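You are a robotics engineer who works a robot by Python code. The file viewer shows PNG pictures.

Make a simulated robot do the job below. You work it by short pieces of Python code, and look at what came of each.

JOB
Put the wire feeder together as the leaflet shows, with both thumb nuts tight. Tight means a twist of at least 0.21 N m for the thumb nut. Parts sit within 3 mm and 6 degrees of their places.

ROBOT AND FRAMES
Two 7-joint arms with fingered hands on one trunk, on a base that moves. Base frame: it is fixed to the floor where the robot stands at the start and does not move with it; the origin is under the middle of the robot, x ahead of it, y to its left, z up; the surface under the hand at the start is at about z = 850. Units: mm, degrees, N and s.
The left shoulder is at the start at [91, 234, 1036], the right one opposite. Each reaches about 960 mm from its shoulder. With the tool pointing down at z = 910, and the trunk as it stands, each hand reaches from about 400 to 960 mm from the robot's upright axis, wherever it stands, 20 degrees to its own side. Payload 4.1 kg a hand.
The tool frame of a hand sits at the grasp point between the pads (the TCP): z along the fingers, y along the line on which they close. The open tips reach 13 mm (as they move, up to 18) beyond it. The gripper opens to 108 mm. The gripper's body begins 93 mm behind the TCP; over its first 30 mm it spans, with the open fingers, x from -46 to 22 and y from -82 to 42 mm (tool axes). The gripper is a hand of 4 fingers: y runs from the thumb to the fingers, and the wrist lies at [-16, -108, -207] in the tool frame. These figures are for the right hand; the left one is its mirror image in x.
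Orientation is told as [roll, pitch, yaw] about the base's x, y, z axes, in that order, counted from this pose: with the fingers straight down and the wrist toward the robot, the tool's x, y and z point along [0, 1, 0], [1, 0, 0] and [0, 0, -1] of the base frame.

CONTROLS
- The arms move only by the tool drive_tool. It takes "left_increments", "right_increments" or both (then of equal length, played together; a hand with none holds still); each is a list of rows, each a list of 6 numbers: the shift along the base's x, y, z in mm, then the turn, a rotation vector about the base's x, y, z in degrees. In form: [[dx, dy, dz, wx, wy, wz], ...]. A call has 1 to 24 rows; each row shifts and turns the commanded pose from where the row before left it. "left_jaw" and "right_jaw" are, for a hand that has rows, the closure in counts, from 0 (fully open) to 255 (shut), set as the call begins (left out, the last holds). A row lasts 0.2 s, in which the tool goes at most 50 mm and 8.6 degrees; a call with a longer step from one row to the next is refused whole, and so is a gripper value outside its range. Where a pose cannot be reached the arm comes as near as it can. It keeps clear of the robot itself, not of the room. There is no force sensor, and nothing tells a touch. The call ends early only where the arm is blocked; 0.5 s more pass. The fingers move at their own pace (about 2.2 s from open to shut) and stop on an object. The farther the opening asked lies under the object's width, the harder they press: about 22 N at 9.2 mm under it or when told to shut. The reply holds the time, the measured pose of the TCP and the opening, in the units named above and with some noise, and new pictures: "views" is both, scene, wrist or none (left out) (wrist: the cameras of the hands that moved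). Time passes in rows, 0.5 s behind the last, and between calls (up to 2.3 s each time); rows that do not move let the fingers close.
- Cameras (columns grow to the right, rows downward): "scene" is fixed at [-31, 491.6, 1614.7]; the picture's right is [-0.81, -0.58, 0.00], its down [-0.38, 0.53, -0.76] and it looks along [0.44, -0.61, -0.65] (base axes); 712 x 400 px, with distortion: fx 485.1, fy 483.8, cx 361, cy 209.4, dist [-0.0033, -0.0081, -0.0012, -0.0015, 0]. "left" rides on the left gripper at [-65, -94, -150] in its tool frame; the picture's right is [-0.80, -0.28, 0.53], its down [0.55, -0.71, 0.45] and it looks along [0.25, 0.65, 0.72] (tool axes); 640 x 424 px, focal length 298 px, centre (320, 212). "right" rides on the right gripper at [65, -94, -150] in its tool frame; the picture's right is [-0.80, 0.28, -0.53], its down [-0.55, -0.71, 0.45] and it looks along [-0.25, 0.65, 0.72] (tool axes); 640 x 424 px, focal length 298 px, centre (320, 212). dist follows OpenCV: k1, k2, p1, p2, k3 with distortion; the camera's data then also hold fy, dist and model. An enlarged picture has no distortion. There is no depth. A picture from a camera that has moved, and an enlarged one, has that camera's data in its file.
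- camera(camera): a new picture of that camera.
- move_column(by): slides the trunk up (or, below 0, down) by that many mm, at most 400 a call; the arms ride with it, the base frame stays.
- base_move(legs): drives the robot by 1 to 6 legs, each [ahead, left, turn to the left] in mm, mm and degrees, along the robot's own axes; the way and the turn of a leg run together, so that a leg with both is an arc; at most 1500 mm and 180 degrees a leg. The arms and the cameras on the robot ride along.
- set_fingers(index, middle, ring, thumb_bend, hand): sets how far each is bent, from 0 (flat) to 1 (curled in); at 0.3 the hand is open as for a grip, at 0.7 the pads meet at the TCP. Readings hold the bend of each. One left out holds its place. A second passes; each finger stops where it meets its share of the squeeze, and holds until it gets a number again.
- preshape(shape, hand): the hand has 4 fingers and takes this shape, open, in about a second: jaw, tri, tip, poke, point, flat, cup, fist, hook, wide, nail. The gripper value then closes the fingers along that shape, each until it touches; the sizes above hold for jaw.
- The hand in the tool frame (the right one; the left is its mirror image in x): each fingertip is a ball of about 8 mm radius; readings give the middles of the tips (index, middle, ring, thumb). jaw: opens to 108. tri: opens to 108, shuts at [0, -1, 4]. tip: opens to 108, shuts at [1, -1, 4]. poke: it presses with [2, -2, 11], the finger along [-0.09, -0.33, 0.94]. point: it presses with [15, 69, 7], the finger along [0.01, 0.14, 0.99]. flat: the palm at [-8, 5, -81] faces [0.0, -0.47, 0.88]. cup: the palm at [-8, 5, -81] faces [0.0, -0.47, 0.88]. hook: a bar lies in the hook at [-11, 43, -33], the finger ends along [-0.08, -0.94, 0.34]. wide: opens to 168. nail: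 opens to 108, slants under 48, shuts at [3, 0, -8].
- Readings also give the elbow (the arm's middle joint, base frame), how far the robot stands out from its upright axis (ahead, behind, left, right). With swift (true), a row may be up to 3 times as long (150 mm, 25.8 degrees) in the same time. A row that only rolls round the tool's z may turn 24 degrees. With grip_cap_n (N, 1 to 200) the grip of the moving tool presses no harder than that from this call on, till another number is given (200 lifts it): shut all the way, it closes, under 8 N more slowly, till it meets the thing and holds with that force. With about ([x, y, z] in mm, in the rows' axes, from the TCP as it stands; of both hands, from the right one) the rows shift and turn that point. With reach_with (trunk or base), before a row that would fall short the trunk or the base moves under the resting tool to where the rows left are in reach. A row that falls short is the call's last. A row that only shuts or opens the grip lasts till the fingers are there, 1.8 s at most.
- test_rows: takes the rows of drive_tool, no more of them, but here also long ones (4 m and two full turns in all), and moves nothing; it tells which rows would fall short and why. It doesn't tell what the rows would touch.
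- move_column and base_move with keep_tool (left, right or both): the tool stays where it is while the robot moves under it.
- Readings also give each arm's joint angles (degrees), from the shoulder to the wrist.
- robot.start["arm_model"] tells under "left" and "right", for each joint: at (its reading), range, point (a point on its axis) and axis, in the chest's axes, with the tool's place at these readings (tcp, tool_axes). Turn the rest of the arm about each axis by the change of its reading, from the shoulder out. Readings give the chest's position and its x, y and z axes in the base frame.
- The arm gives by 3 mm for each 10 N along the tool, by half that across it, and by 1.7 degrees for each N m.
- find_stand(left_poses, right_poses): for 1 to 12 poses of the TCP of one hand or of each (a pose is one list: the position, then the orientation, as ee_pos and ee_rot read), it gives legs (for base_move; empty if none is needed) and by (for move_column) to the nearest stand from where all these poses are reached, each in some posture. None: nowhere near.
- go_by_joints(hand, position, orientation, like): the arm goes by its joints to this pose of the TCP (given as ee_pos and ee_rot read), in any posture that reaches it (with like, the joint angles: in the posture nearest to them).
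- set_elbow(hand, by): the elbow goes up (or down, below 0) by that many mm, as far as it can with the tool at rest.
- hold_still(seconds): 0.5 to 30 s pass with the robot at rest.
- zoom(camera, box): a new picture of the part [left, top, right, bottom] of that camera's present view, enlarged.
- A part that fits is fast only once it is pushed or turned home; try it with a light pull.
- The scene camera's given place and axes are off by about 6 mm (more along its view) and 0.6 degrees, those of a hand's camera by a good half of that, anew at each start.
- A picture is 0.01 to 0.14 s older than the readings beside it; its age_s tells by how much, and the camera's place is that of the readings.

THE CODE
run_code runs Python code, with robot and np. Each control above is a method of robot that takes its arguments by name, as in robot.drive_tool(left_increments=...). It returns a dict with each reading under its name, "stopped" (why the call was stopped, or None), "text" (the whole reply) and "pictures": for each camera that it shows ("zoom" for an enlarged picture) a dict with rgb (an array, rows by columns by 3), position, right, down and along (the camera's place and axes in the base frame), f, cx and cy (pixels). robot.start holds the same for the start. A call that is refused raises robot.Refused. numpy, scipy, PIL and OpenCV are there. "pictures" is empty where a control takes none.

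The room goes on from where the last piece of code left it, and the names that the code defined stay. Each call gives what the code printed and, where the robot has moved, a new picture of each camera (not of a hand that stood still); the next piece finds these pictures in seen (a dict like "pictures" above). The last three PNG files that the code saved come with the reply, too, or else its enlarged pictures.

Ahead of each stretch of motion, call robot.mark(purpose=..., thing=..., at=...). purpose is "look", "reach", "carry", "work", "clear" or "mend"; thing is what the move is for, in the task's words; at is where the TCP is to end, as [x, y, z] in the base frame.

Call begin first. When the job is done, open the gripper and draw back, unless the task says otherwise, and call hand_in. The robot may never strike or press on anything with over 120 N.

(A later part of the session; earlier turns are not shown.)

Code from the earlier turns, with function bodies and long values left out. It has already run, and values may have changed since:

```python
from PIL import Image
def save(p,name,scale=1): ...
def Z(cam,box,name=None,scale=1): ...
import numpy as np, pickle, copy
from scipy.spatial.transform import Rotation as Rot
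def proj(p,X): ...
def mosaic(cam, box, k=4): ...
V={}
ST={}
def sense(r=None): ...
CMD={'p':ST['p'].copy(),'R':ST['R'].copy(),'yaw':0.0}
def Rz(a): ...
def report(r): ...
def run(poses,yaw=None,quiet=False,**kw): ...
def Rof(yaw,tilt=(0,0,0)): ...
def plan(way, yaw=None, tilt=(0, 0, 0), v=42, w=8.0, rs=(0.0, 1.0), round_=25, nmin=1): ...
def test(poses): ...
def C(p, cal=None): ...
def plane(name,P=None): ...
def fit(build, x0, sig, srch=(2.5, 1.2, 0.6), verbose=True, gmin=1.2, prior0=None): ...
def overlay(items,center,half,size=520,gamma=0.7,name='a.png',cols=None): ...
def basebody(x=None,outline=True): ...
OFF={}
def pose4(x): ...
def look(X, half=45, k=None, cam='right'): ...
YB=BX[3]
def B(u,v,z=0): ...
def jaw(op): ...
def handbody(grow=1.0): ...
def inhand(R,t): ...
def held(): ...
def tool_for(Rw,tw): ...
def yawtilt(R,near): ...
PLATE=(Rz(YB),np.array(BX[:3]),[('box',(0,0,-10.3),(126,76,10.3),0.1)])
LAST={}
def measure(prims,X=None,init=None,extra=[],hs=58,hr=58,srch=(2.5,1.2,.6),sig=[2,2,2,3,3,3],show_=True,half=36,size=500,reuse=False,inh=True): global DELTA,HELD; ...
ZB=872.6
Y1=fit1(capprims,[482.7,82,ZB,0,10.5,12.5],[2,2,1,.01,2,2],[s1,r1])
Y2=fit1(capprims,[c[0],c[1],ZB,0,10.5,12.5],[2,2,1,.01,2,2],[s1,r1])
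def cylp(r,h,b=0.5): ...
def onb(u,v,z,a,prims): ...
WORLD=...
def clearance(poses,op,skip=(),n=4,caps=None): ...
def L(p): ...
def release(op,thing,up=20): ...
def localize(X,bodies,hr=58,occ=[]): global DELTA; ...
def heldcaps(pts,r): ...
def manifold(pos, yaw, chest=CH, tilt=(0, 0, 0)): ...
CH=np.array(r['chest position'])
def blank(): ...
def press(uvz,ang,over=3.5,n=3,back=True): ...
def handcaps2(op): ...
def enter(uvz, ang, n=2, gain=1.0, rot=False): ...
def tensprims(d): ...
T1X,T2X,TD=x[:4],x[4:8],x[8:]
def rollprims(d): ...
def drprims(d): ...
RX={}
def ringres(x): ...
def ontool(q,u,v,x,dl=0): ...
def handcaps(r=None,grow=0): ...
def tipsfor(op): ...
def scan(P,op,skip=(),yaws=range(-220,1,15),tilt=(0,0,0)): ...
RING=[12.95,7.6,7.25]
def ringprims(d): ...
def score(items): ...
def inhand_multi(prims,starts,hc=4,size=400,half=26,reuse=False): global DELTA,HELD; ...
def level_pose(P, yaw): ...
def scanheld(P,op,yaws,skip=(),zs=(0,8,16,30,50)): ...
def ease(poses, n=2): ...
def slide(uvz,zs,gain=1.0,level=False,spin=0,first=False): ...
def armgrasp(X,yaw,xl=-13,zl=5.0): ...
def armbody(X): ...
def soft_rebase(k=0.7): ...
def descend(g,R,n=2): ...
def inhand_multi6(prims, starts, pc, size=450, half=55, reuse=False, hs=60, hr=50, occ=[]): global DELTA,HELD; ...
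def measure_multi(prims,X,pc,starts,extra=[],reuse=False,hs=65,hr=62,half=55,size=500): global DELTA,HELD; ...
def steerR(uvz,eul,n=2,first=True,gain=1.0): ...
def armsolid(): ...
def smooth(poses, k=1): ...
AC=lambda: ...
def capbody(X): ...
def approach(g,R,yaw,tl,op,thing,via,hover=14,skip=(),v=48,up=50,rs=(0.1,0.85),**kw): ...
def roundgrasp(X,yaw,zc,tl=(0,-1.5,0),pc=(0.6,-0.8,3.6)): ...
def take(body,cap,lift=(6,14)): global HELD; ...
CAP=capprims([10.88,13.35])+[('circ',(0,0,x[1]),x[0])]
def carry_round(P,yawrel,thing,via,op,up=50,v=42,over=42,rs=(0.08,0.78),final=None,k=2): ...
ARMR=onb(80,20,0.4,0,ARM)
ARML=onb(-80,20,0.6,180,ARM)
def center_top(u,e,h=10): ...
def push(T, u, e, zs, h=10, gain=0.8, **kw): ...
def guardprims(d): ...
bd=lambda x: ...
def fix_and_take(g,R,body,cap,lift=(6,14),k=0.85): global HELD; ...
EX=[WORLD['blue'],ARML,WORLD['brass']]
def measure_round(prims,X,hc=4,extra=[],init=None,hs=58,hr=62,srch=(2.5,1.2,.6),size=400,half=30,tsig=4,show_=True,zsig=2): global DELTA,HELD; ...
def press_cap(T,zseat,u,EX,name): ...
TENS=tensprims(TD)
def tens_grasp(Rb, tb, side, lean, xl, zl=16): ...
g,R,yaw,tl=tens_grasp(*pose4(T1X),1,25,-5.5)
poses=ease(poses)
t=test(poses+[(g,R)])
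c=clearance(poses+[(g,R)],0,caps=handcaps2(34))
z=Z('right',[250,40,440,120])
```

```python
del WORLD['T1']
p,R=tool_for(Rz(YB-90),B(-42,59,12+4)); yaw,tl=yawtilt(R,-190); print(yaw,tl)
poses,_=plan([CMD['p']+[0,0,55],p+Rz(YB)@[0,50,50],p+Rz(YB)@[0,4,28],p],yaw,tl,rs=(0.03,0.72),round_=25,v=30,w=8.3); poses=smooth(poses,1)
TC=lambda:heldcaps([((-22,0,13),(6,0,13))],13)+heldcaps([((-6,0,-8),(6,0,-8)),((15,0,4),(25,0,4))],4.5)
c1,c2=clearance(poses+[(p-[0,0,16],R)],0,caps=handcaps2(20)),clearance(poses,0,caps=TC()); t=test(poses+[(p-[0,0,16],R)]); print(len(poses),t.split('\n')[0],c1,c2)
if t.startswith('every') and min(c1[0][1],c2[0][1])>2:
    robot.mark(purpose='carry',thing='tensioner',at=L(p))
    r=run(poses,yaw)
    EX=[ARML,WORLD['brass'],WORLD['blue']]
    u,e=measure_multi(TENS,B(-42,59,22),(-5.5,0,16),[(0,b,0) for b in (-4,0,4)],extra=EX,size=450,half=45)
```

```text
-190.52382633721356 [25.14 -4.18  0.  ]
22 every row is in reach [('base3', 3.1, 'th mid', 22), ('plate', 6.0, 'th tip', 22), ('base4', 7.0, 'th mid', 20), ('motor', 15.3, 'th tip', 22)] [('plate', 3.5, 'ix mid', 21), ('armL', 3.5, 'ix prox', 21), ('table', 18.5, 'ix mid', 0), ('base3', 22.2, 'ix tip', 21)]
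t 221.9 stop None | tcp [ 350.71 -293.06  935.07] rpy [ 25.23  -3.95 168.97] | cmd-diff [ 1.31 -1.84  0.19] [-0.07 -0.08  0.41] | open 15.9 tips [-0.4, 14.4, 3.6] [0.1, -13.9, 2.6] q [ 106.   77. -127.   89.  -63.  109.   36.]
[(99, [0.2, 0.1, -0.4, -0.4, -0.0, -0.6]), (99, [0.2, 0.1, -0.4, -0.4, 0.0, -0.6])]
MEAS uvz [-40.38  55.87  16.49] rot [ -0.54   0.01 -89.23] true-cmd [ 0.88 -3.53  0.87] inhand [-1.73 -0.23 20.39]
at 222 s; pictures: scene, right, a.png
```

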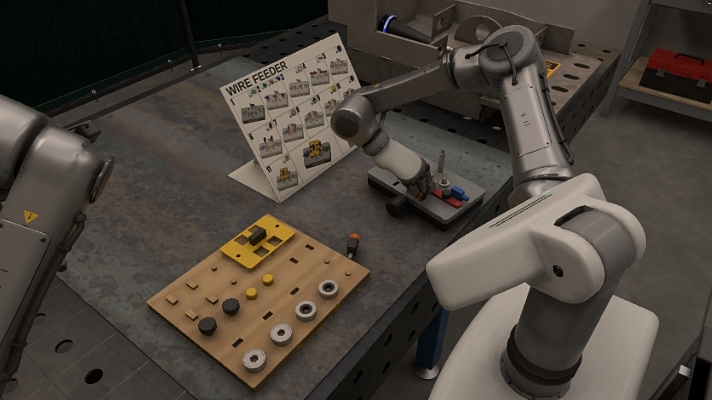

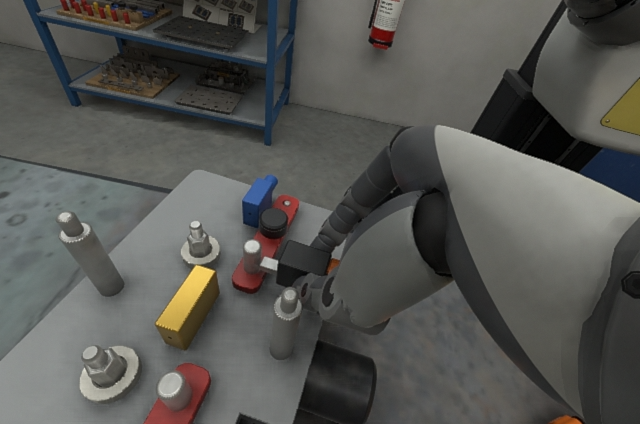

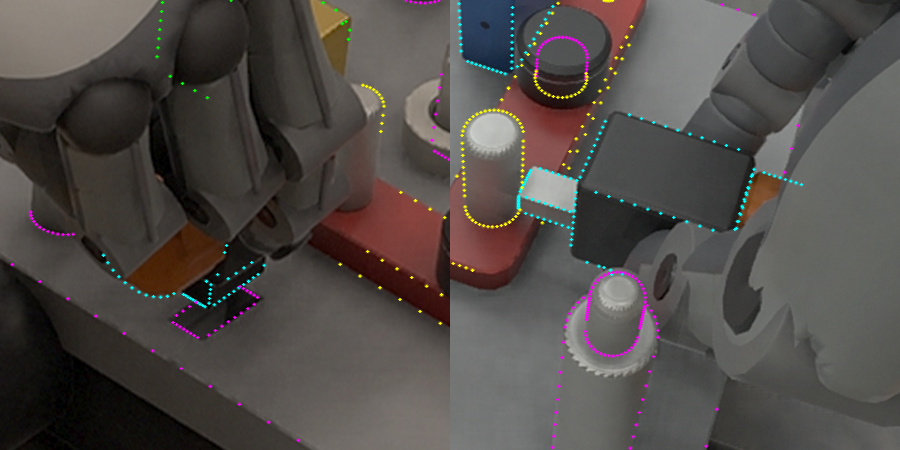

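```python
CAPL=onb(-80,20,8.9,0,CAP); CAPR=onb(80,20,8.9,0,CAP); SPL=onb(-42,-20,0.3,0,ringprims(RING)); SPR=onb(42,-20,0.3,0,ringprims(RING))
EX=[ARML,WORLD['brass'],WORLD['blue'],CAPL,SPL]
robot.mark(purpose='carry',thing='tensioner',at=L(ST['p']-[0,0,16]))
steerR((-42,59,14),(0,0,-90),n=2,gain=0.8)
u,e=measure_multi(TENS,B(-42,59,18),(-5.5,0,16),[(0,0,0)],extra=EX,size=450,half=45,hr=75)
```

```text
[(109, [-0.3, -0.2, -0.5, 0.1, 0.2, 0.3])]
MEAS uvz [-43.27  59.26  13.05] rot [ -0.07   0.32 -90.21] true-cmd [-0.21 -2.3   0.44] inhand [-1.67 -0.06 20.94]
at 223 s; pictures: scene, right, a.png
```

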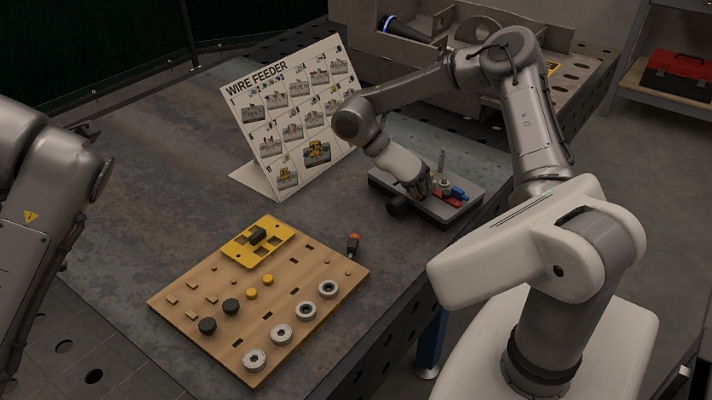

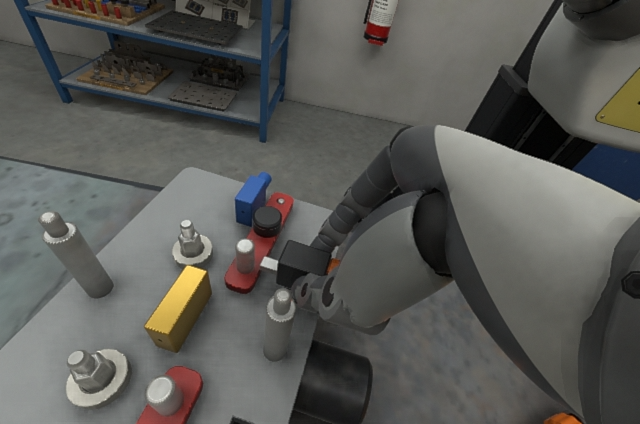

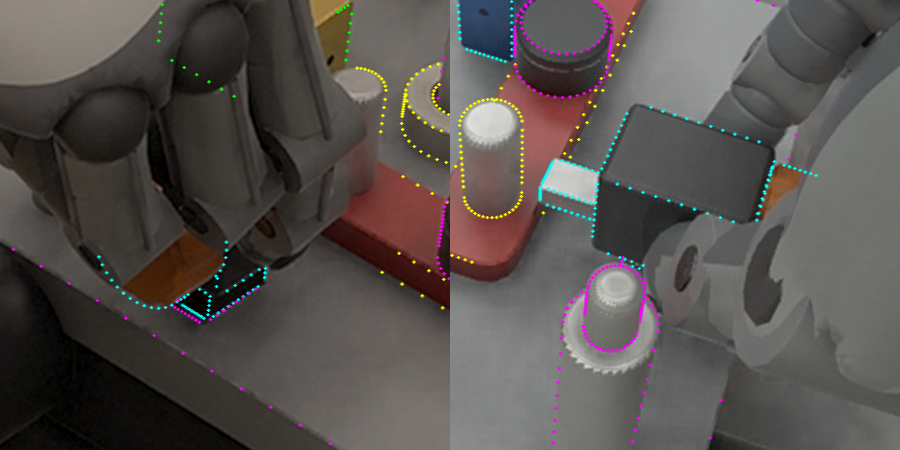

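```python
enter((-42,59,10.3),-90,gain=0.85)
u,e=measure_multi(TENS,B(-42,59,16),(-5.5,0,16),[(0,0,0)],extra=EX,size=350,half=45,hr=75)
```

```text
[(76, [0.5, 0.1, 0.8, 0.0, 0.7, 0.0])]
MEAS uvz [-42.01  59.76  10.9 ] rot [ -0.05  -0.47 -90.21] true-cmd [-0.34 -1.48  0.11] inhand [-1.24 -0.46 20.1 ]
at 224 s; pictures: scene, a.png
```

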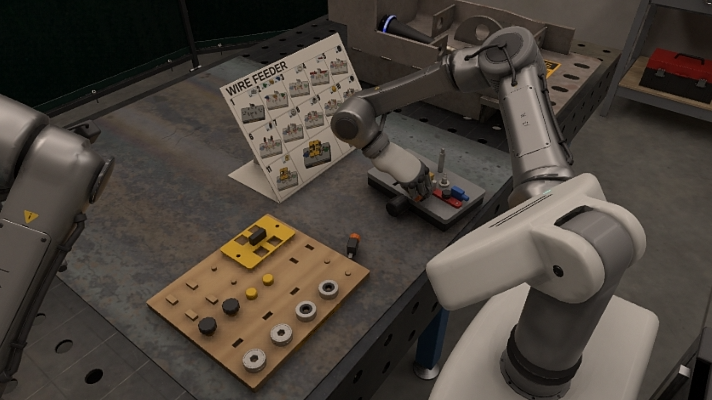

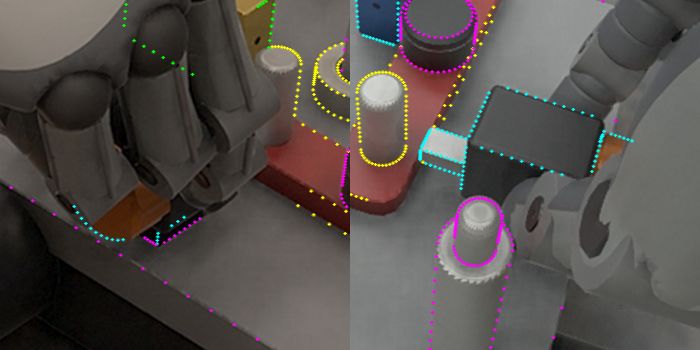

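```python
robot.mark(purpose='work',thing='tensioner',at=L(ST['p']-[0,0,10.5]))
enter((-42,59.3,5.5),-90,gain=0.7)
u,e=measure_multi(TENS,B(-42,59,14),(-5.5,0,16),[(0,0,0),(0,-4,0)],extra=EX,size=300,half=45,hr=75)
if u[2]<7.2 and abs(e[1])<3:
    press((-42,59.1,0),-90,n=2)
    u,e=measure(TENS,B(-42,59,12),init=(-42,59,0.2,-90),extra=EX,hr=75,srch=(1.5,1,.6),half=45,size=350)
```

```text
[(89, [-0.3, -0.0, -0.5, 0.4, 1.6, -0.4]), (89, [-0.3, -0.0, -0.5, 0.4, 1.6, -0.4])]
MEAS uvz [-41.82  59.55   5.84] rot [  0.04  -2.2  -89.63] true-cmd [ 0.16 -0.9   0.74] inhand [-0.93 -0.32 20.6 ]
MEAS uvz [-42.18  59.27   0.5 ] rot [ -0.09  -0.36 -89.68] sd [0.17 0.1  0.2  0.32 0.69 0.38] | delta [ 0.06 -1.13  1.3 ] [ 0.05 -0.15 -0.11] true-cmd [-0.23 -1.25  1.72] inhand [-1.51 -0.45 20.51] n [11, 98]
at 227 s; pictures: scene, right, a.png
```

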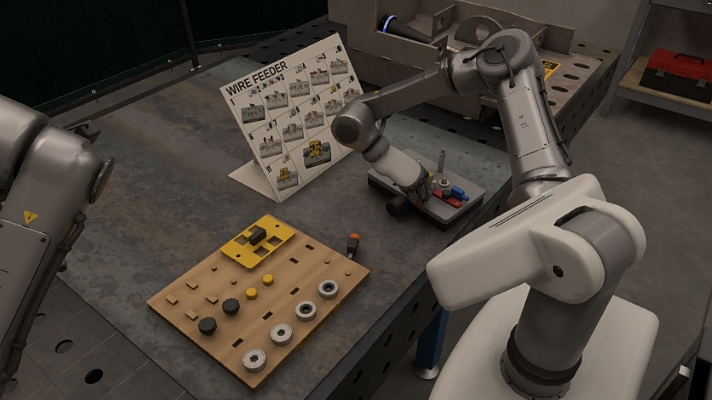

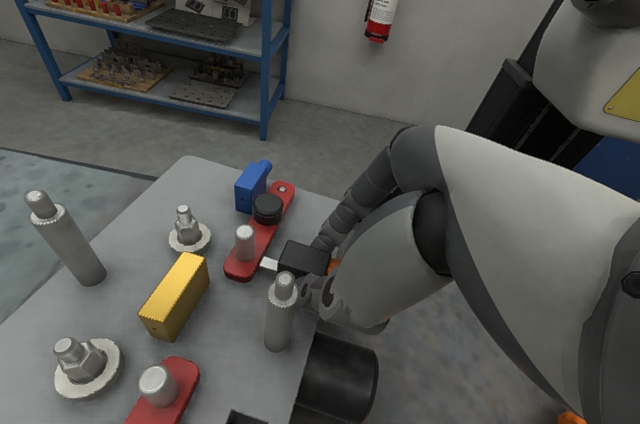

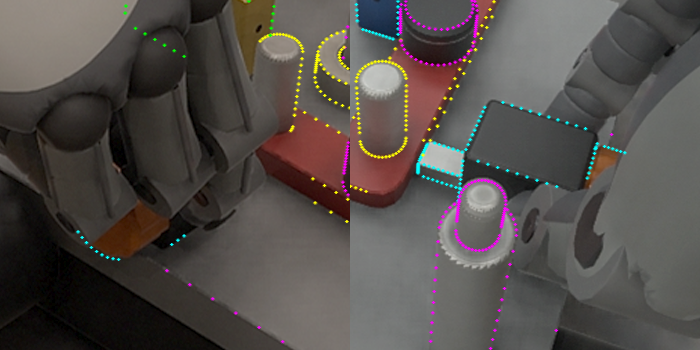

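```python
WORLD['TL']=onb(-42,59,0.2,-90,TENS); soft_rebase(0.5)
def release2(op,thing,vec):
    vec=np.array(vec,float); robot.mark(purpose='clear',thing=thing,at=L(CMD['p']+vec))
    return run([(CMD['p'].copy(),CMD['R']),(CMD['p']+vec*0.3,CMD['R']),(CMD['p']+vec,CMD['R'])],right_jaw=jaw(op),quiet=True)
release2(25,'tensioner',Rz(YB)@[-2,10,24])
g,R,yaw,tl=tens_grasp(*pose4(T2X),0,42,-6.5); yaw-=360; print(g,yaw,tl)
poses,_=plan([CMD['p']+[0,15,25],g+[10,-50,95],g+[0,0,55],g+[0,0,25]],yaw,tl,rs=(0.08,0.9),round_=30,v=40); poses=ease(poses)
t=test(poses+[(g,R)]); c=clearance(poses+[(g,R)],0,caps=handcaps2(34),n=6); print(len(poses),t.split('\n')[0],c); blank()
```

```text
[ 403.55 -101.73  885.49] -156.19873489445524 (-42, -1.5, 0)
14 every row is in reach [('T2', 5.8, 'th tip', 14), ('board', 17.4, 'th tip', 14), ('base3', 18.5, 'th tip', 0), ('table', 20.6, 'ix tip', 14), ('base4', 22.1, 'th tip', 0), ('TL', 22.6, 'th tip', 0)]
at 228 s; pictures: scene, right
```

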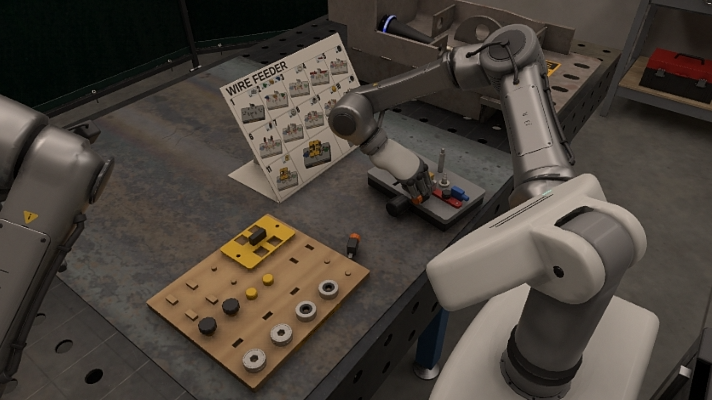

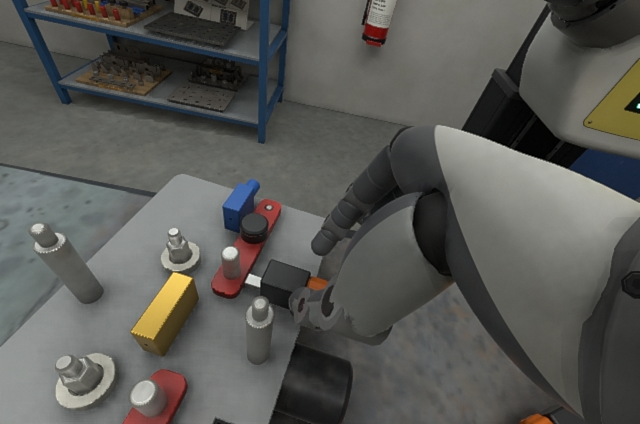

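```python
robot.mark(purpose='reach',thing='tensioner',at=L(g)); r=run(poses,yaw,right_jaw=jaw(31))
LB=[WORLD['T2'],(*pose4(RX['pr1']),rollprims(RX['pr1'][4:])),(*pose4(RX['pr2']),rollprims(RX['pr2'][4:]))]
d=localize(T2X[:3]+[0,0,12],LB,hr=85); soft_rebase(0.5)
descend(g,R)
d=localize(T2X[:3]+[0,0,12],LB,hr=85); print(R.T@(ST['p']+DELTA-g))
fix_and_take(g,R,WORLD['T2'],200)
inhand_multi6(TENS,[(0,b,c) for b in (0,) for c in (-4,0,4)],(-6.5,0,16),size=350,half=40,hs=40,hr=45)
u,e=measure(TENS,B(-42,59,12),init=(-42,59,0.2,-90),show_=False,inh=False) if False else (0,0)
ps=look(B(-42,59,12),50,cam='scene'); x=fit(lambda x:[(ps,[(Rz(YB-90+x[3]),B(*x[:3]),TENS)],[PLATE,basebody()])],[-42,59,0,0],[.3,.3,2,2],srch=(1.5,1,.6))
```

```text
t 231.7 stop None | tcp [ 401.96 -101.5   908.93] rpy [ -41.96   -1.1  -155.26] | cmd-diff [-1.6   0.23 -1.56] [ 0.06 -0.26  0.41] | open 32.9 tips [0.2, 23.3, 4.3] [-2.3, -24.7, 3.7] q [  90.   67. -110.   80.  -38.  107.  -20.]
delta [ 0.82 -0.45  0.54  0.07 -0.03  0.19] true-cmd [-0.78 -0.22 -1.02] n 263 tips [[ 380.42 -109.24  906.59]
 [ 423.43  -87.82  907.78]]
delta [ 1.18 -0.34 -0.28  0.1  -0.01  0.05] true-cmd [ 0.57 -0.51 -1.12] n 242 tips [[ 381.77 -109.55  881.54]
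 [ 424.77  -88.09  882.66]]
[ 1.26 -0.34  0.36]
t 234.8 stop None | tcp [ 404.27 -101.44  887.46] rpy [ -41.96   -1.18 -155.26] | cmd-diff [ 1.2  -0.14  1.02] [ 0.04 -0.19  0.42] | open 15.4 tips [1.9, 13.1, 3.3] [-0.2, -16.6, 3.4] q [  88.   66. -110.   79.  -39.  106.  -21.]
148.6 [ 0.51 -0.44 -1.22 -0.34  0.03 -2.69  0.04 -0.34  0.13]
148.1 [ 0.51 -0.43 -1.22 -0.35  0.01 -2.65  0.03 -0.33  0.15]
inhand [ 7.71 -1.86 20.28] world euler [ -1.59  -0.03 116.02] [401.72 -94.43 878.88]
x [-42.1   58.9    0.26  -0.1 ] 
 sd [0.18 0.24 0.25 0.21] 
 res [(153, 0.13)]
at 236 s; pictures: scene, right, a.png
```

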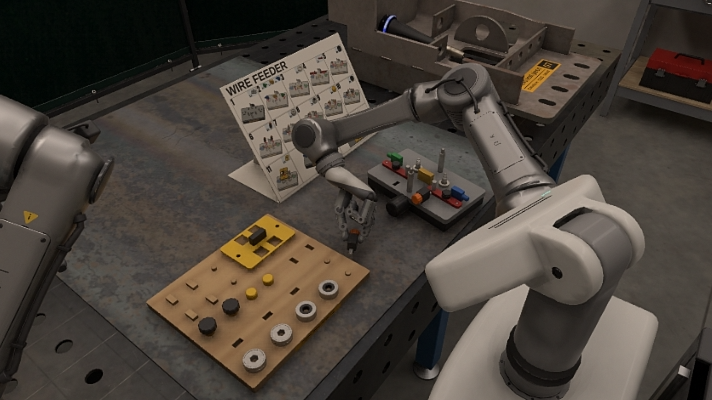

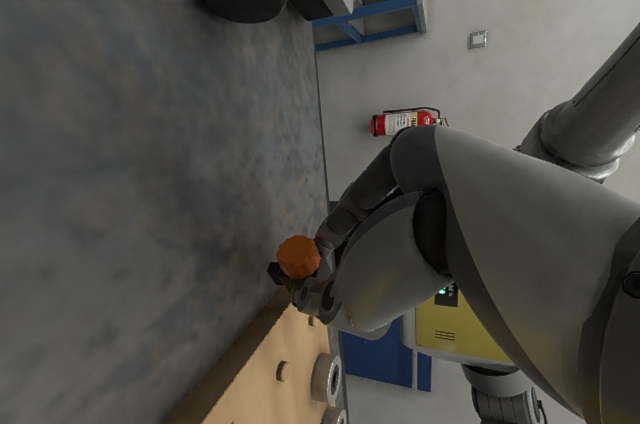

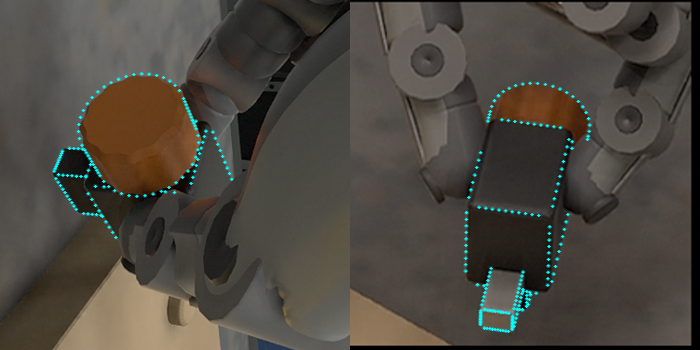

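```python
del WORLD['T2']
o_,n_,ex_,ey_=plane('leaf'); WORLD['leaflet']=(np.c_[ex_,ey_,np.cross(ex_,ey_)],o_+ex_*100+ey_*100,[('box',(90,50,0),(195,155,4),1)])
p,R=tool_for(Rz(YB-90),B(42,59,12+4)); yaw,tl=yawtilt(R,-10); print(yaw,tl)
poses,_=plan([CMD['p']+[0,0,55],p+Rz(YB)@[5,55,50],p+Rz(YB)@[2,4,28],p],yaw,tl,rs=(0.03,0.74),round_=25,v=34,w=8.3); poses=smooth(poses,1)
c1,c2=clearance(poses+[(p-[0,0,16],R)],0,caps=handcaps2(20)),clearance(poses,0,caps=TC()); t=test(poses+[(p-[0,0,16],R)]); print(len(poses),t.split('\n')[0],c1,c2)
if t.startswith('every') and min(c1[0][1],c2[0][1])>2:
    robot.mark(purpose='carry',thing='tensioner',at=L(p))
    r=run(poses,yaw)
    EX=[ARMR,WORLD['brass'],WORLD['green'],CAPR,SPR,WORLD['TL']]
    u,e=measure_multi(TENS,B(42,59,20),(-6.5,0,16),[(0,b,0) for b in (-4,0,4)],extra=EX,size=450,half=45,hr=75)
```

```text
-13.10748460339061 [-41.85  -2.94  -0.  ]
22 every row is in reach [('base3', 7.6, 'th mid', 21), ('plate', 9.2, 'th tip', 22), ('base4', 11.6, 'th mid', 20), ('motor', 19.0, 'th tip', 22)] [('plate', 3.5, 'ix mid', 21), ('armR', 3.5, 'ix prox', 21), ('board', 13.4, 'ix prox', 0), ('table', 18.3, 'ix mid', 0)]
t 240.6 stop None | tcp [ 431.13 -307.01  936.04] rpy [-41.93  -2.16 -11.82] | cmd-diff [-0.75 -0.61 -0.38] [0.06 0.52 0.26] | open 15.1 tips [1.9, 13.1, 3.3] [0.1, -15.1, 1.9] q [ 116.   87. -124.  122. -131.   82. -120.]
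[(94, [-0.9, 0.9, 0.5, -0.2, 1.7, -1.5]), (93, [-0.9, 0.9, 0.6, -0.3, 1.5, -1.2])]
MEAS uvz [41.52 58.77 15.49] rot [ -1.35   1.68 -88.4 ] true-cmd [ 0.49 -1.5  -0.84] inhand [ 8.33 -2.96 19.25]
at 241 s; pictures: scene, right, a.png
```

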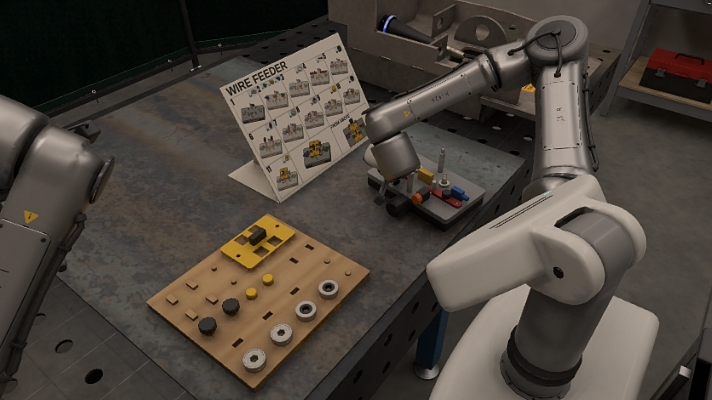

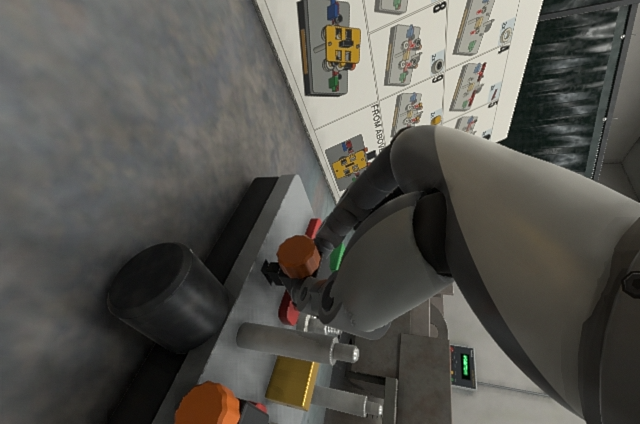

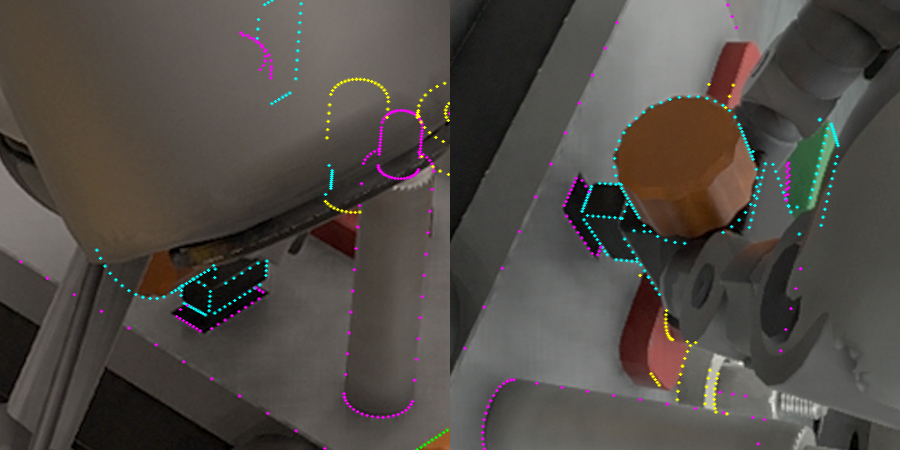

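```python
robot.mark(purpose='carry',thing='tensioner',at=L(ST['p']-[0,0,15.5]))
steerR((42,59,13.5),(-0.4,0.6,-89.6),n=2,gain=0.8)
u,e=measure_multi(TENS,B(42,59,12),(-6.5,0,16),[(0,0,0),(0,-2,1)],extra=EX,size=450,half=25,hr=75)
```

```text
[(74, [2.2, -1.3, -1.5, 3.8, 4.4, -7.0]), (71, [2.3, -1.2, -1.5, 4.4, 3.9, -6.6])]
MEAS uvz [42.37 59.33 11.8 ] rot [ -7.81   5.56 -87.22] true-cmd [ 0.38 -1.59 -0.76] inhand [ 9.88 -2.47 20.26]
at 242 s; pictures: scene, a.png
```

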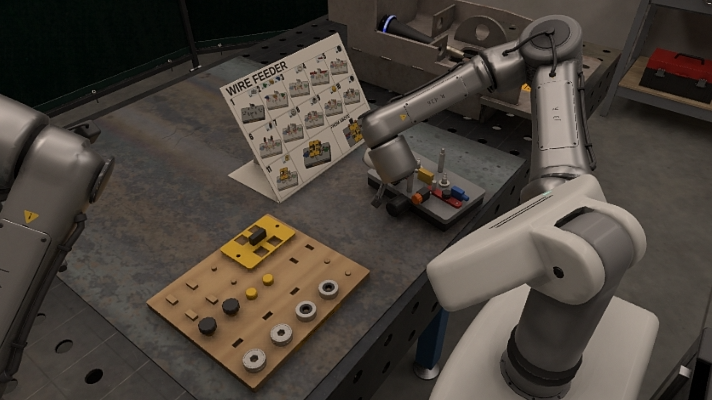

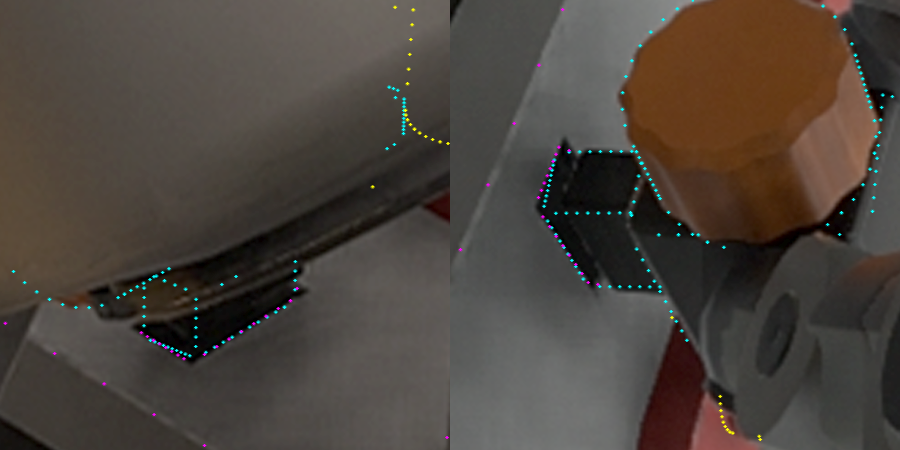

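```python
HELD=(ST['R'].T@Rz(YB)@Rot.from_euler('xyz',(-0.4,0.6,-89.6),degrees=True).as_matrix(),np.array([8.33,-2.96,19.25]))
u,e=measure(TENS,B(42,59,10),extra=EX,reuse=True,srch=(0.7,0.5),sig=[.4,.4,.4,.7,.7,.7],half=22,size=550)
im=np.array(Image.open('a.png')).astype(float); Image.fromarray(np.clip(255*(im/255)**0.6,0,255).astype(np.uint8)).save('a.png')
```

```text
MEAS uvz [41.98 58.96 14.15] rot [ -0.75   0.45 -90.24] sd [0.14 0.26 0.19 0.3  0.43 0.44] | delta [ 0.7  -2.07  0.08] [ 0.12 -0.14 -0.11] true-cmd [ 0.44 -1.29 -0.53] inhand [ 7.92 -2.72 19.17] n [57, 115]
at 242 s; pictures: a.png
```

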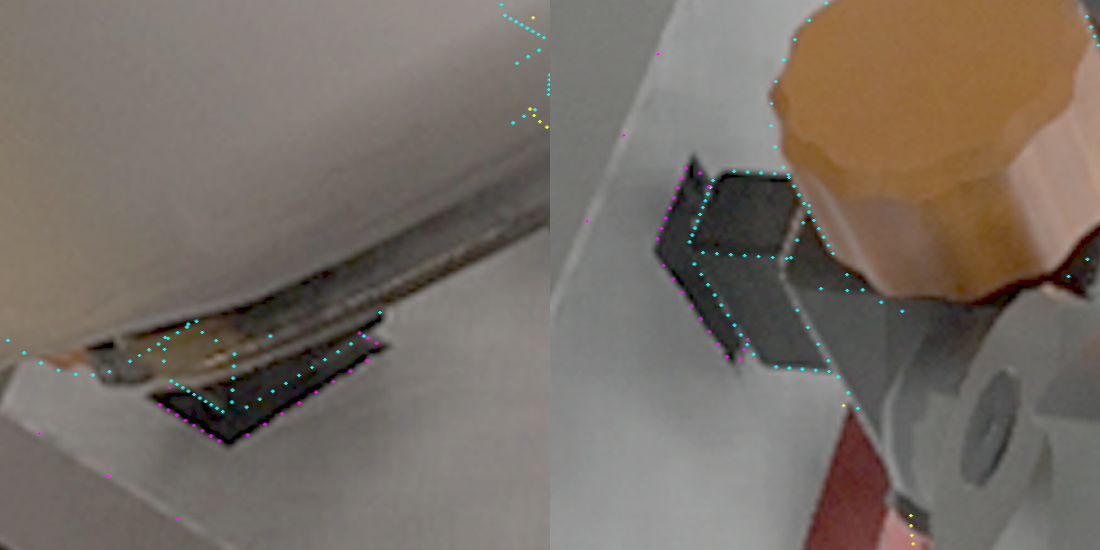

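```python
enter((42.1,59,9.5),-90,gain=0.8)
u,e=measure(TENS,B(42,59,10),extra=EX,srch=(1.0,0.6),sig=[.5,.5,.5,1,1,1],half=25,size=350,hr=75)
if u[2]<11:
    robot.mark(purpose='work',thing='tensioner',at=L(ST['p']-[0,0,9.5]))
    enter((42,59.2,5),-90,gain=0.6)
    u,e=measure(TENS,B(42,59,10),extra=EX,srch=(1.0,0.6),sig=[.5,.5,.5,1,1,1],half=25,size=350,hr=75)
```

```text
MEAS uvz [41.97 59.3  11.2 ] rot [ -1.39   0.62 -90.81] sd [0.15 0.29 0.22 0.34 0.46 0.48] | delta [ 0.46 -1.79 -1.25] [ 0.02 -0.15  0.03] true-cmd [ 0.37 -1.1   0.85] inhand [ 7.79 -2.71 18.84] n [52, 106]
at 243 s; pictures: scene, a.png
```

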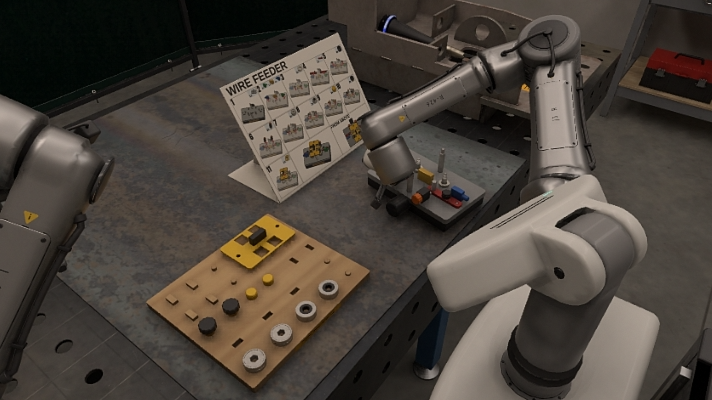

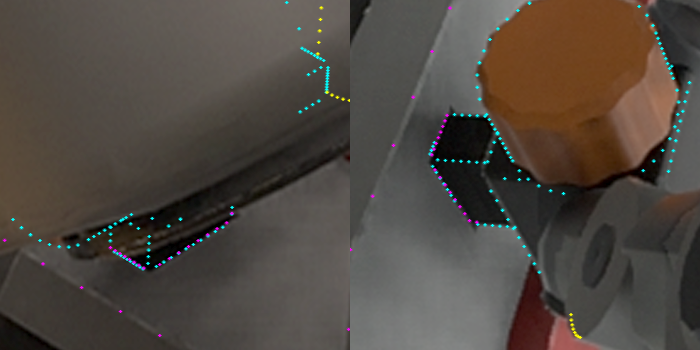

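```python
robot.mark(purpose='work',thing='tensioner',at=L(ST['p']-[0,0,11]))
c=CMD['p']+Rz(YB)@[0.4,-0.5,0]; r=run([(c,CMD['R']),(c-[0,0,1.5],CMD['R'])],quiet=True)
u,e=measure(TENS,B(42,59,10),extra=EX,srch=(1.0,0.6),sig=[.5,.5,.5,1,1,1],half=25,size=350,hr=75)
```

```text
MEAS uvz [42.54 58.34  9.26] rot [ -1.79   0.98 -91.18] sd [0.16 0.32 0.24 0.51 0.6  0.52] | delta [ 0.2  -1.33 -1.21] [ 0.17 -0.02 -0.08] true-cmd [ 0.76 -0.95  1.4 ] inhand [ 7.94 -2.91 20.03] n [49, 104]
at 244 s; pictures: scene, a.png
```

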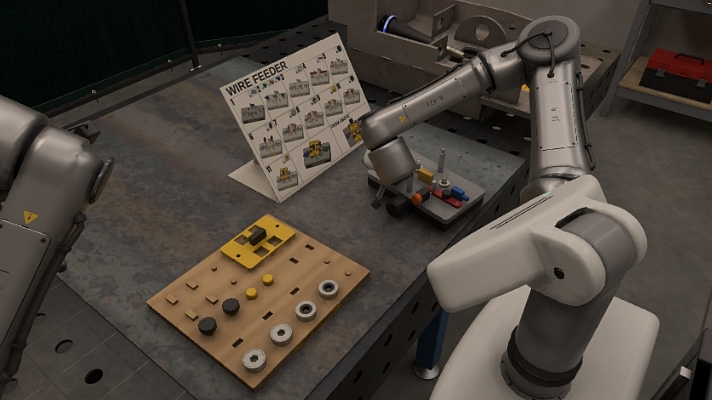

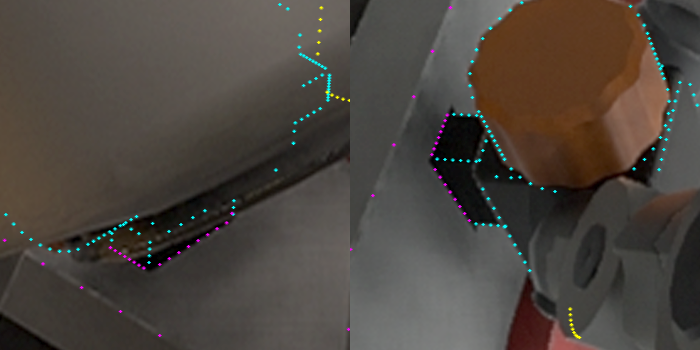

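```python
HELD=(ST['R'].T@Rz(YB)@Rot.from_euler('xyz',(-0.6,0.4,-90.2),degrees=True).as_matrix(),np.array([7.9,-2.7,19.1]))
c=CMD['p']; r=run([(c-[0,0,2],CMD['R']),(c-[0,0,4],CMD['R'])],quiet=True)
u,e=measure(TENS,B(42,59,10),extra=EX,srch=(1.0,0.6),sig=[.5,.5,.5,1,1,1],half=25,size=350,hr=75)
```

```text
MEAS uvz [41.96 59.62  5.27] rot [ -0.75   0.56 -90.06] sd [0.25 0.34 0.22 0.48 0.83 0.6 ] | delta [-0.15 -0.36 -0.31] [ 0.07 -0.11 -0.01] true-cmd [ 0.06 -0.14  0.74] inhand [ 7.94 -2.63 19.14] n [34, 94]
at 244 s; pictures: scene, right, a.png
```

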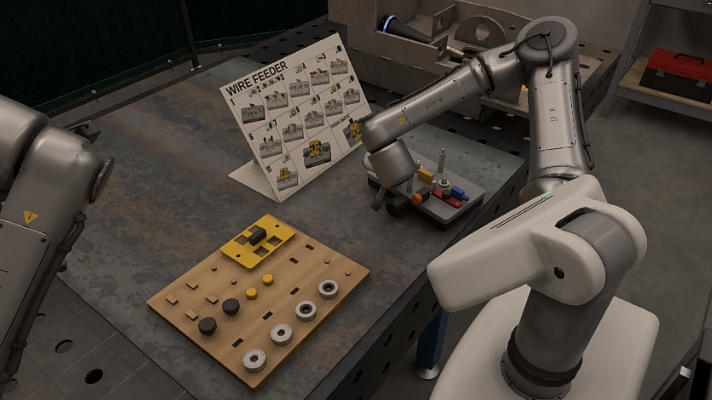

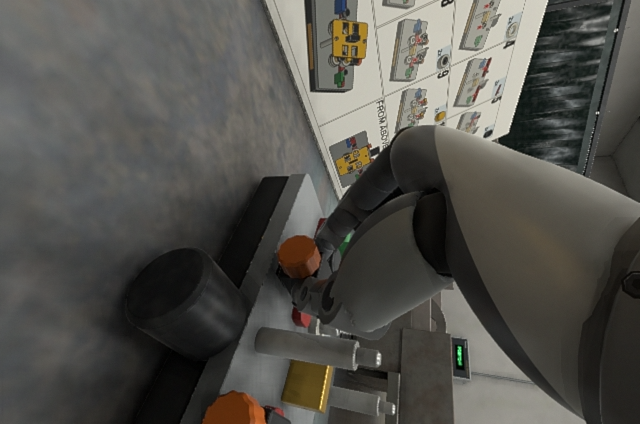

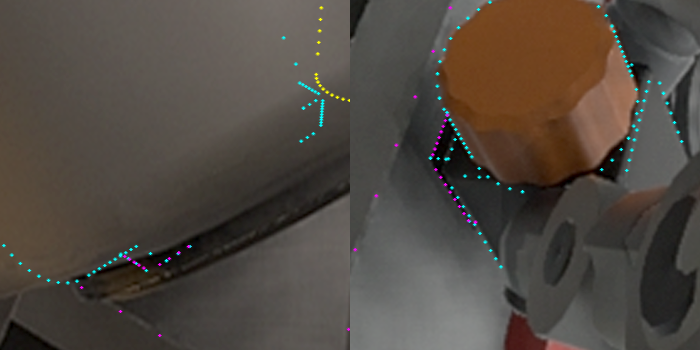

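```python
press((42,59.2,0),-90,n=2)
u,e=measure(TENS,B(42,59,12),init=(42,59,0.3,-90),extra=EX,srch=(1.0,0.6),sig=[.5,.5,1,1,1,1],half=30,size=300,hr=75)
assert u[2]<1.2
WORLD['TR']=onb(42,59,0.2,-90,TENS); soft_rebase(0.5)
release2(26,'tensioner',Rz(YB)@[1,12,24])
for P in ((42,-20),(-42,-20)): scan(B(*P,8+11),44,yaws=range(-210,11,10))
```

```text
MEAS uvz [42.26 59.06  0.49] rot [ -0.21   0.86 -90.43] sd [0.27 0.39 0.25 0.51 0.84 0.59] | delta [-0.09 -0.84 -0.11] [ 0.13 -0.05  0.01] true-cmd [-0.18  0.25  1.89] inhand [ 7.93 -2.13 19.69] n [13, 88]
-210 ('brass', -11.0, 'ix tip'); -200 ('brass', -7.0, 'ix tip'); -190 ('brass', -2.1, 'ix mid'); -180 ('green', 3.4, 'th tip'); -170 ('green', 0.1, 'th tip'); -160 ('green', 0.8, 'th tip'); -150 ('base11', -5.3, 'ix prox'); -140 ('base11', -13.7, 'ix prox'); -130 ('base11', -8.3, 'ix prox'); -120 ('base11', 1.1, 'ix prox'); -110 ('armR', -3.5, 'th tip'); -100 ('armR', -7.8, 'th tip'); -90 ('armR', -7.4, 'th tip'); -80 ('armR', -2.7, 'th tip'); -70 ('brass', 0.2, 'th tip'); -60 ('brass', -5.2, 'th tip'); -50 ('brass', -9.4, 'th tip'); -40 ('brass', -11.9, 'th tip'); -30 ('brass', -8.7, 'th tip'); -20 ('brass', -3.4, 'th tip'); -10 ('brass', 2.2, 'th tip'); 0 ('green', 4.0, 'ix mid'); 10 ('green', -3.0, 'ix mid'); 
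-210 ('blue', -5.6, 'ix mid'); -200 ('blue', -6.6, 'ix mid'); -190 ('blue', -2.1, 'ix mid'); -180 ('brass', 1.4, 'th tip'); -170 ('brass', -4.1, 'th tip'); -160 ('brass', -9.4, 'th tip'); -150 ('brass', -11.5, 'th tip'); -140 ('brass', -9.0, 'th tip'); -130 ('brass', -4.5, 'th tip'); -120 ('brass', 1.0, 'th tip'); -110 ('armL', -3.5, 'th tip'); -100 ('armL', -7.8, 'th tip'); -90 ('armL', -7.4, 'th tip'); -80 ('armL', -2.7, 'th tip'); -70 ('armL', 3.0, 'th tip'); -60 ('base11', -0.1, 'ix prox'); -50 ('base11', -9.2, 'ix prox'); -40 ('base11', -13.1, 'ix prox'); -30 ('base11', -4.3, 'ix prox'); -20 ('blue', 0.4, 'th tip'); -10 ('base11', 4.0, 'ring mid'); 0 ('base11', 1.3, 'ring mid'); 10 ('brass', -3.0, 'ix mid');
at 248 s; pictures: scene, right, a.png
```

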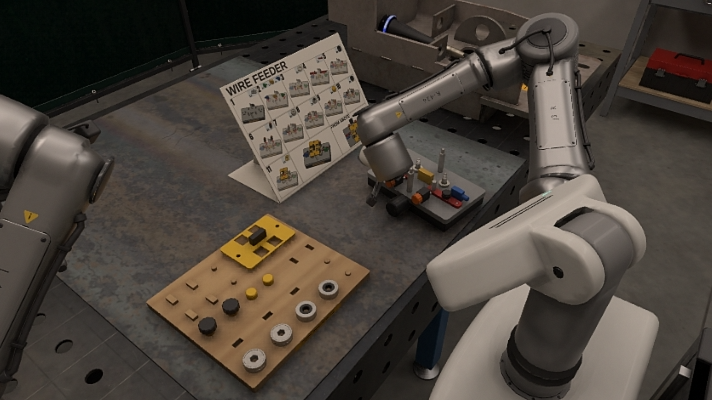

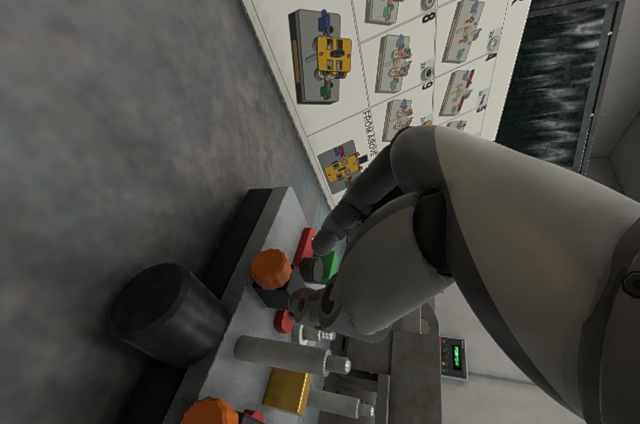

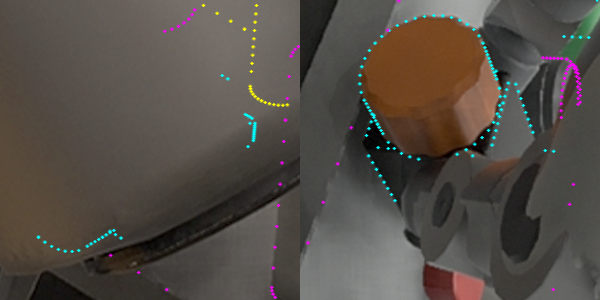

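```python
DR=drprims([19.2,15.7,17.0,13.5]); PRP=rollprims([19.2,15.75,12.17])
def drbody(n): return (*pose4(RX[n]),DR)
def prbody(n): return (*pose4(RX[n]),PRP)
yaw=YB-3.5-(YB+60-RX['dr1'][3]); print(yaw)
g,R=roundgrasp(RX['dr1'],yaw,ZB+10.8,pc=(-0.3,-0.8,3.7))
r=approach(g,R,yaw,(0,-1.5,0),48,'drive roll',[[420,-150,985]],up=30,rs=(0.12,0.85),hover=17)
LB=[drbody('dr1'),drbody('dr2'),prbody('pr2'),capbody(Y2),capbody(Y1)]
d=localize(RX['dr1'][:3]+[0,0,8],LB,hr=90); soft_rebase(0.6)
descend(g,R)
d=localize(RX['dr1'][:3]+[0,0,8],LB,hr=85); err=R.T@(ST['p']+DELTA-g); print(err)
overlay(LAST['loc'],RX['dr1'][:3],60,size=400)
ps=look(B(42,59,12),50,cam='scene'); x=fit(lambda x:[(ps,[(Rz(YB-90+x[3]),B(*x[:3]),TENS)],[PLATE,basebody()])],[42,59,0,0],[.3,.3,2,2],srch=(1.5,1,.6))
```

```text
-34.90106599426585
every row is in reach [('dr1', 4.5, 'th tip', 15), ('base3', 6.4, 'th tip', 0), ('base4', 8.9, 'th tip', 0), ('pr2', 27.6, 'ring mid', 15)]
t 251.8 stop None | tcp [372.39 165.81 904.46] rpy [  0.04  -1.49 -34.46] | cmd-diff [0.44 1.67 0.34] [ 0.04 -0.02  0.44] | open 47.4 tips [0.7, 33.4, 5.5] [-3.5, -33.1, 3.3] q [ 113.   31.  -97.  118. -100.   92.  -37.]
delta [ 0.21 -1.47  0.21  0.01  0.04  0.04] true-cmd [0.64 0.2  0.55] n 406 tips [[400.65 145.96 900.04]
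 [343.41 180.14 900.5 ]]
delta [ 0.22 -0.42  0.25  0.05  0.11  0.08] true-cmd [ 0.12 -0.54 -0.23] n 408 tips [[400.1  145.18 882.31]
 [342.91 179.44 882.68]]
[-0.37  0.4   0.24]
x [41.94 58.91  0.63 -2.11] 
 sd [0.2  0.23 0.23 0.24] 
 res [(157, 0.16)]
at 253 s; pictures: scene, right, a.png
```

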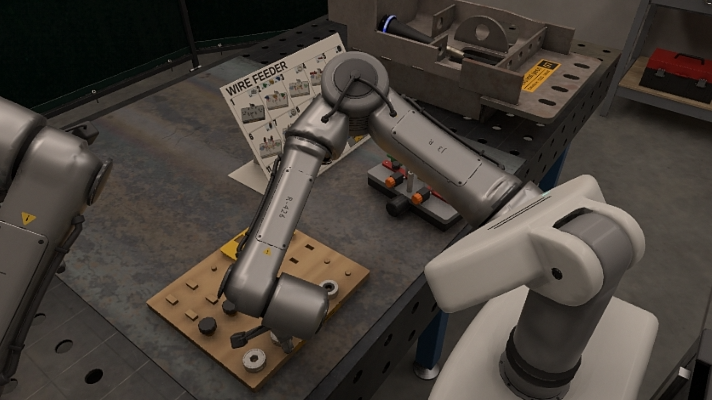

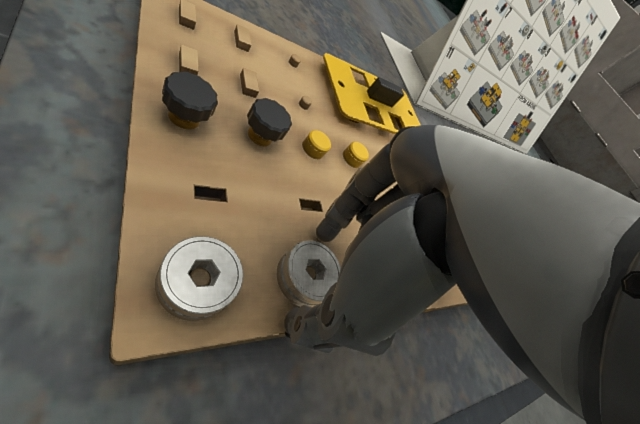

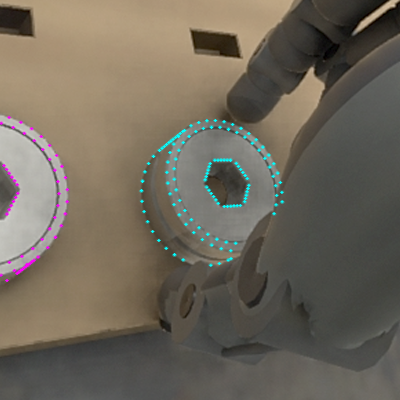

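```python
V['r7']=mosaic('right',[130,50,380,200],4); V['r7']['_']={}; OFF['r7']=d.copy()
def inhand_cam(prims,hc=16,srch=(2,1.2,.6),zsig=1.5,size=300,spin=6):
    # hand camera only
    global HELD
    R0_,t0=held(); X=t0+R0_@[0,0,hc]; pr=look(X,32); Hb=[handbody(0.5)]
    def part(x): Rr=Rot.from_rotvec(ST['R']@np.r_[x[3],x[4],0],degrees=True).as_matrix()@R0_@Rz(x[5]); return (Rr,X+ST['R']@x[:3]-Rr@[0,0,hc],prims)
    bd=lambda x:[(pr,[part(x)],Hb)]
    x=fit(bd,np.zeros(6),[1.5,1.5,zsig,4,4,spin],srch=srch,verbose=False); HELD=inhand(*part(x)[:2]); print('change',x,'inhand',HELD[1],'top px',proj(C(dict(ST['cam'],cam='right')),part(x)[1]+part(x)[0]@[0,0,hc])[0]); overlay(bd(x),X,30,size=size)
fix_and_take(g,R,drbody('dr1'),200,lift=(1.5,4.5))
inhand_cam(DR)
r=robot.hold_still(seconds=1.5); sense(r); report(r)
inhand_cam(DR,size=400)
```

```text
t 254.2 stop None | tcp [371.65 163.86 886.41] rpy [  0.07  -1.55 -34.52] | cmd-diff [-0.31 -0.29 -0.71] [ 0.03 -0.08  0.39] | open 32.4 tips [1.2, 23.8, 4.6] [-1.8, -24.8, 2.4] q [ 112.   29.  -98.  118. -102.   92.  -36.]
change [ 0.94  0.73 -0.55  1.2  -0.13  0.31] inhand [ 0.96 -1.1  13.73] top px [315.72 267.31]
t 256.6 stop None | tcp [372.16 164.04 891.92] rpy [  0.14  -1.6  -34.51] | cmd-diff [ 0.21 -0.11  0.3 ] [ 0.06 -0.16  0.4 ] | open 32.6 tips [-0.1, 23.7, 4.3] [-1.8, -24.8, 2.4] q [ 112.   30.  -98.  118. -101.   92.  -36.]
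change [ 0.17 -0.17 -0.42 -0.8   0.19  0.48] inhand [ 1.19 -1.05 13.33] top px [315.76 267.18]
at 257 s; pictures: scene, right, a.png
```

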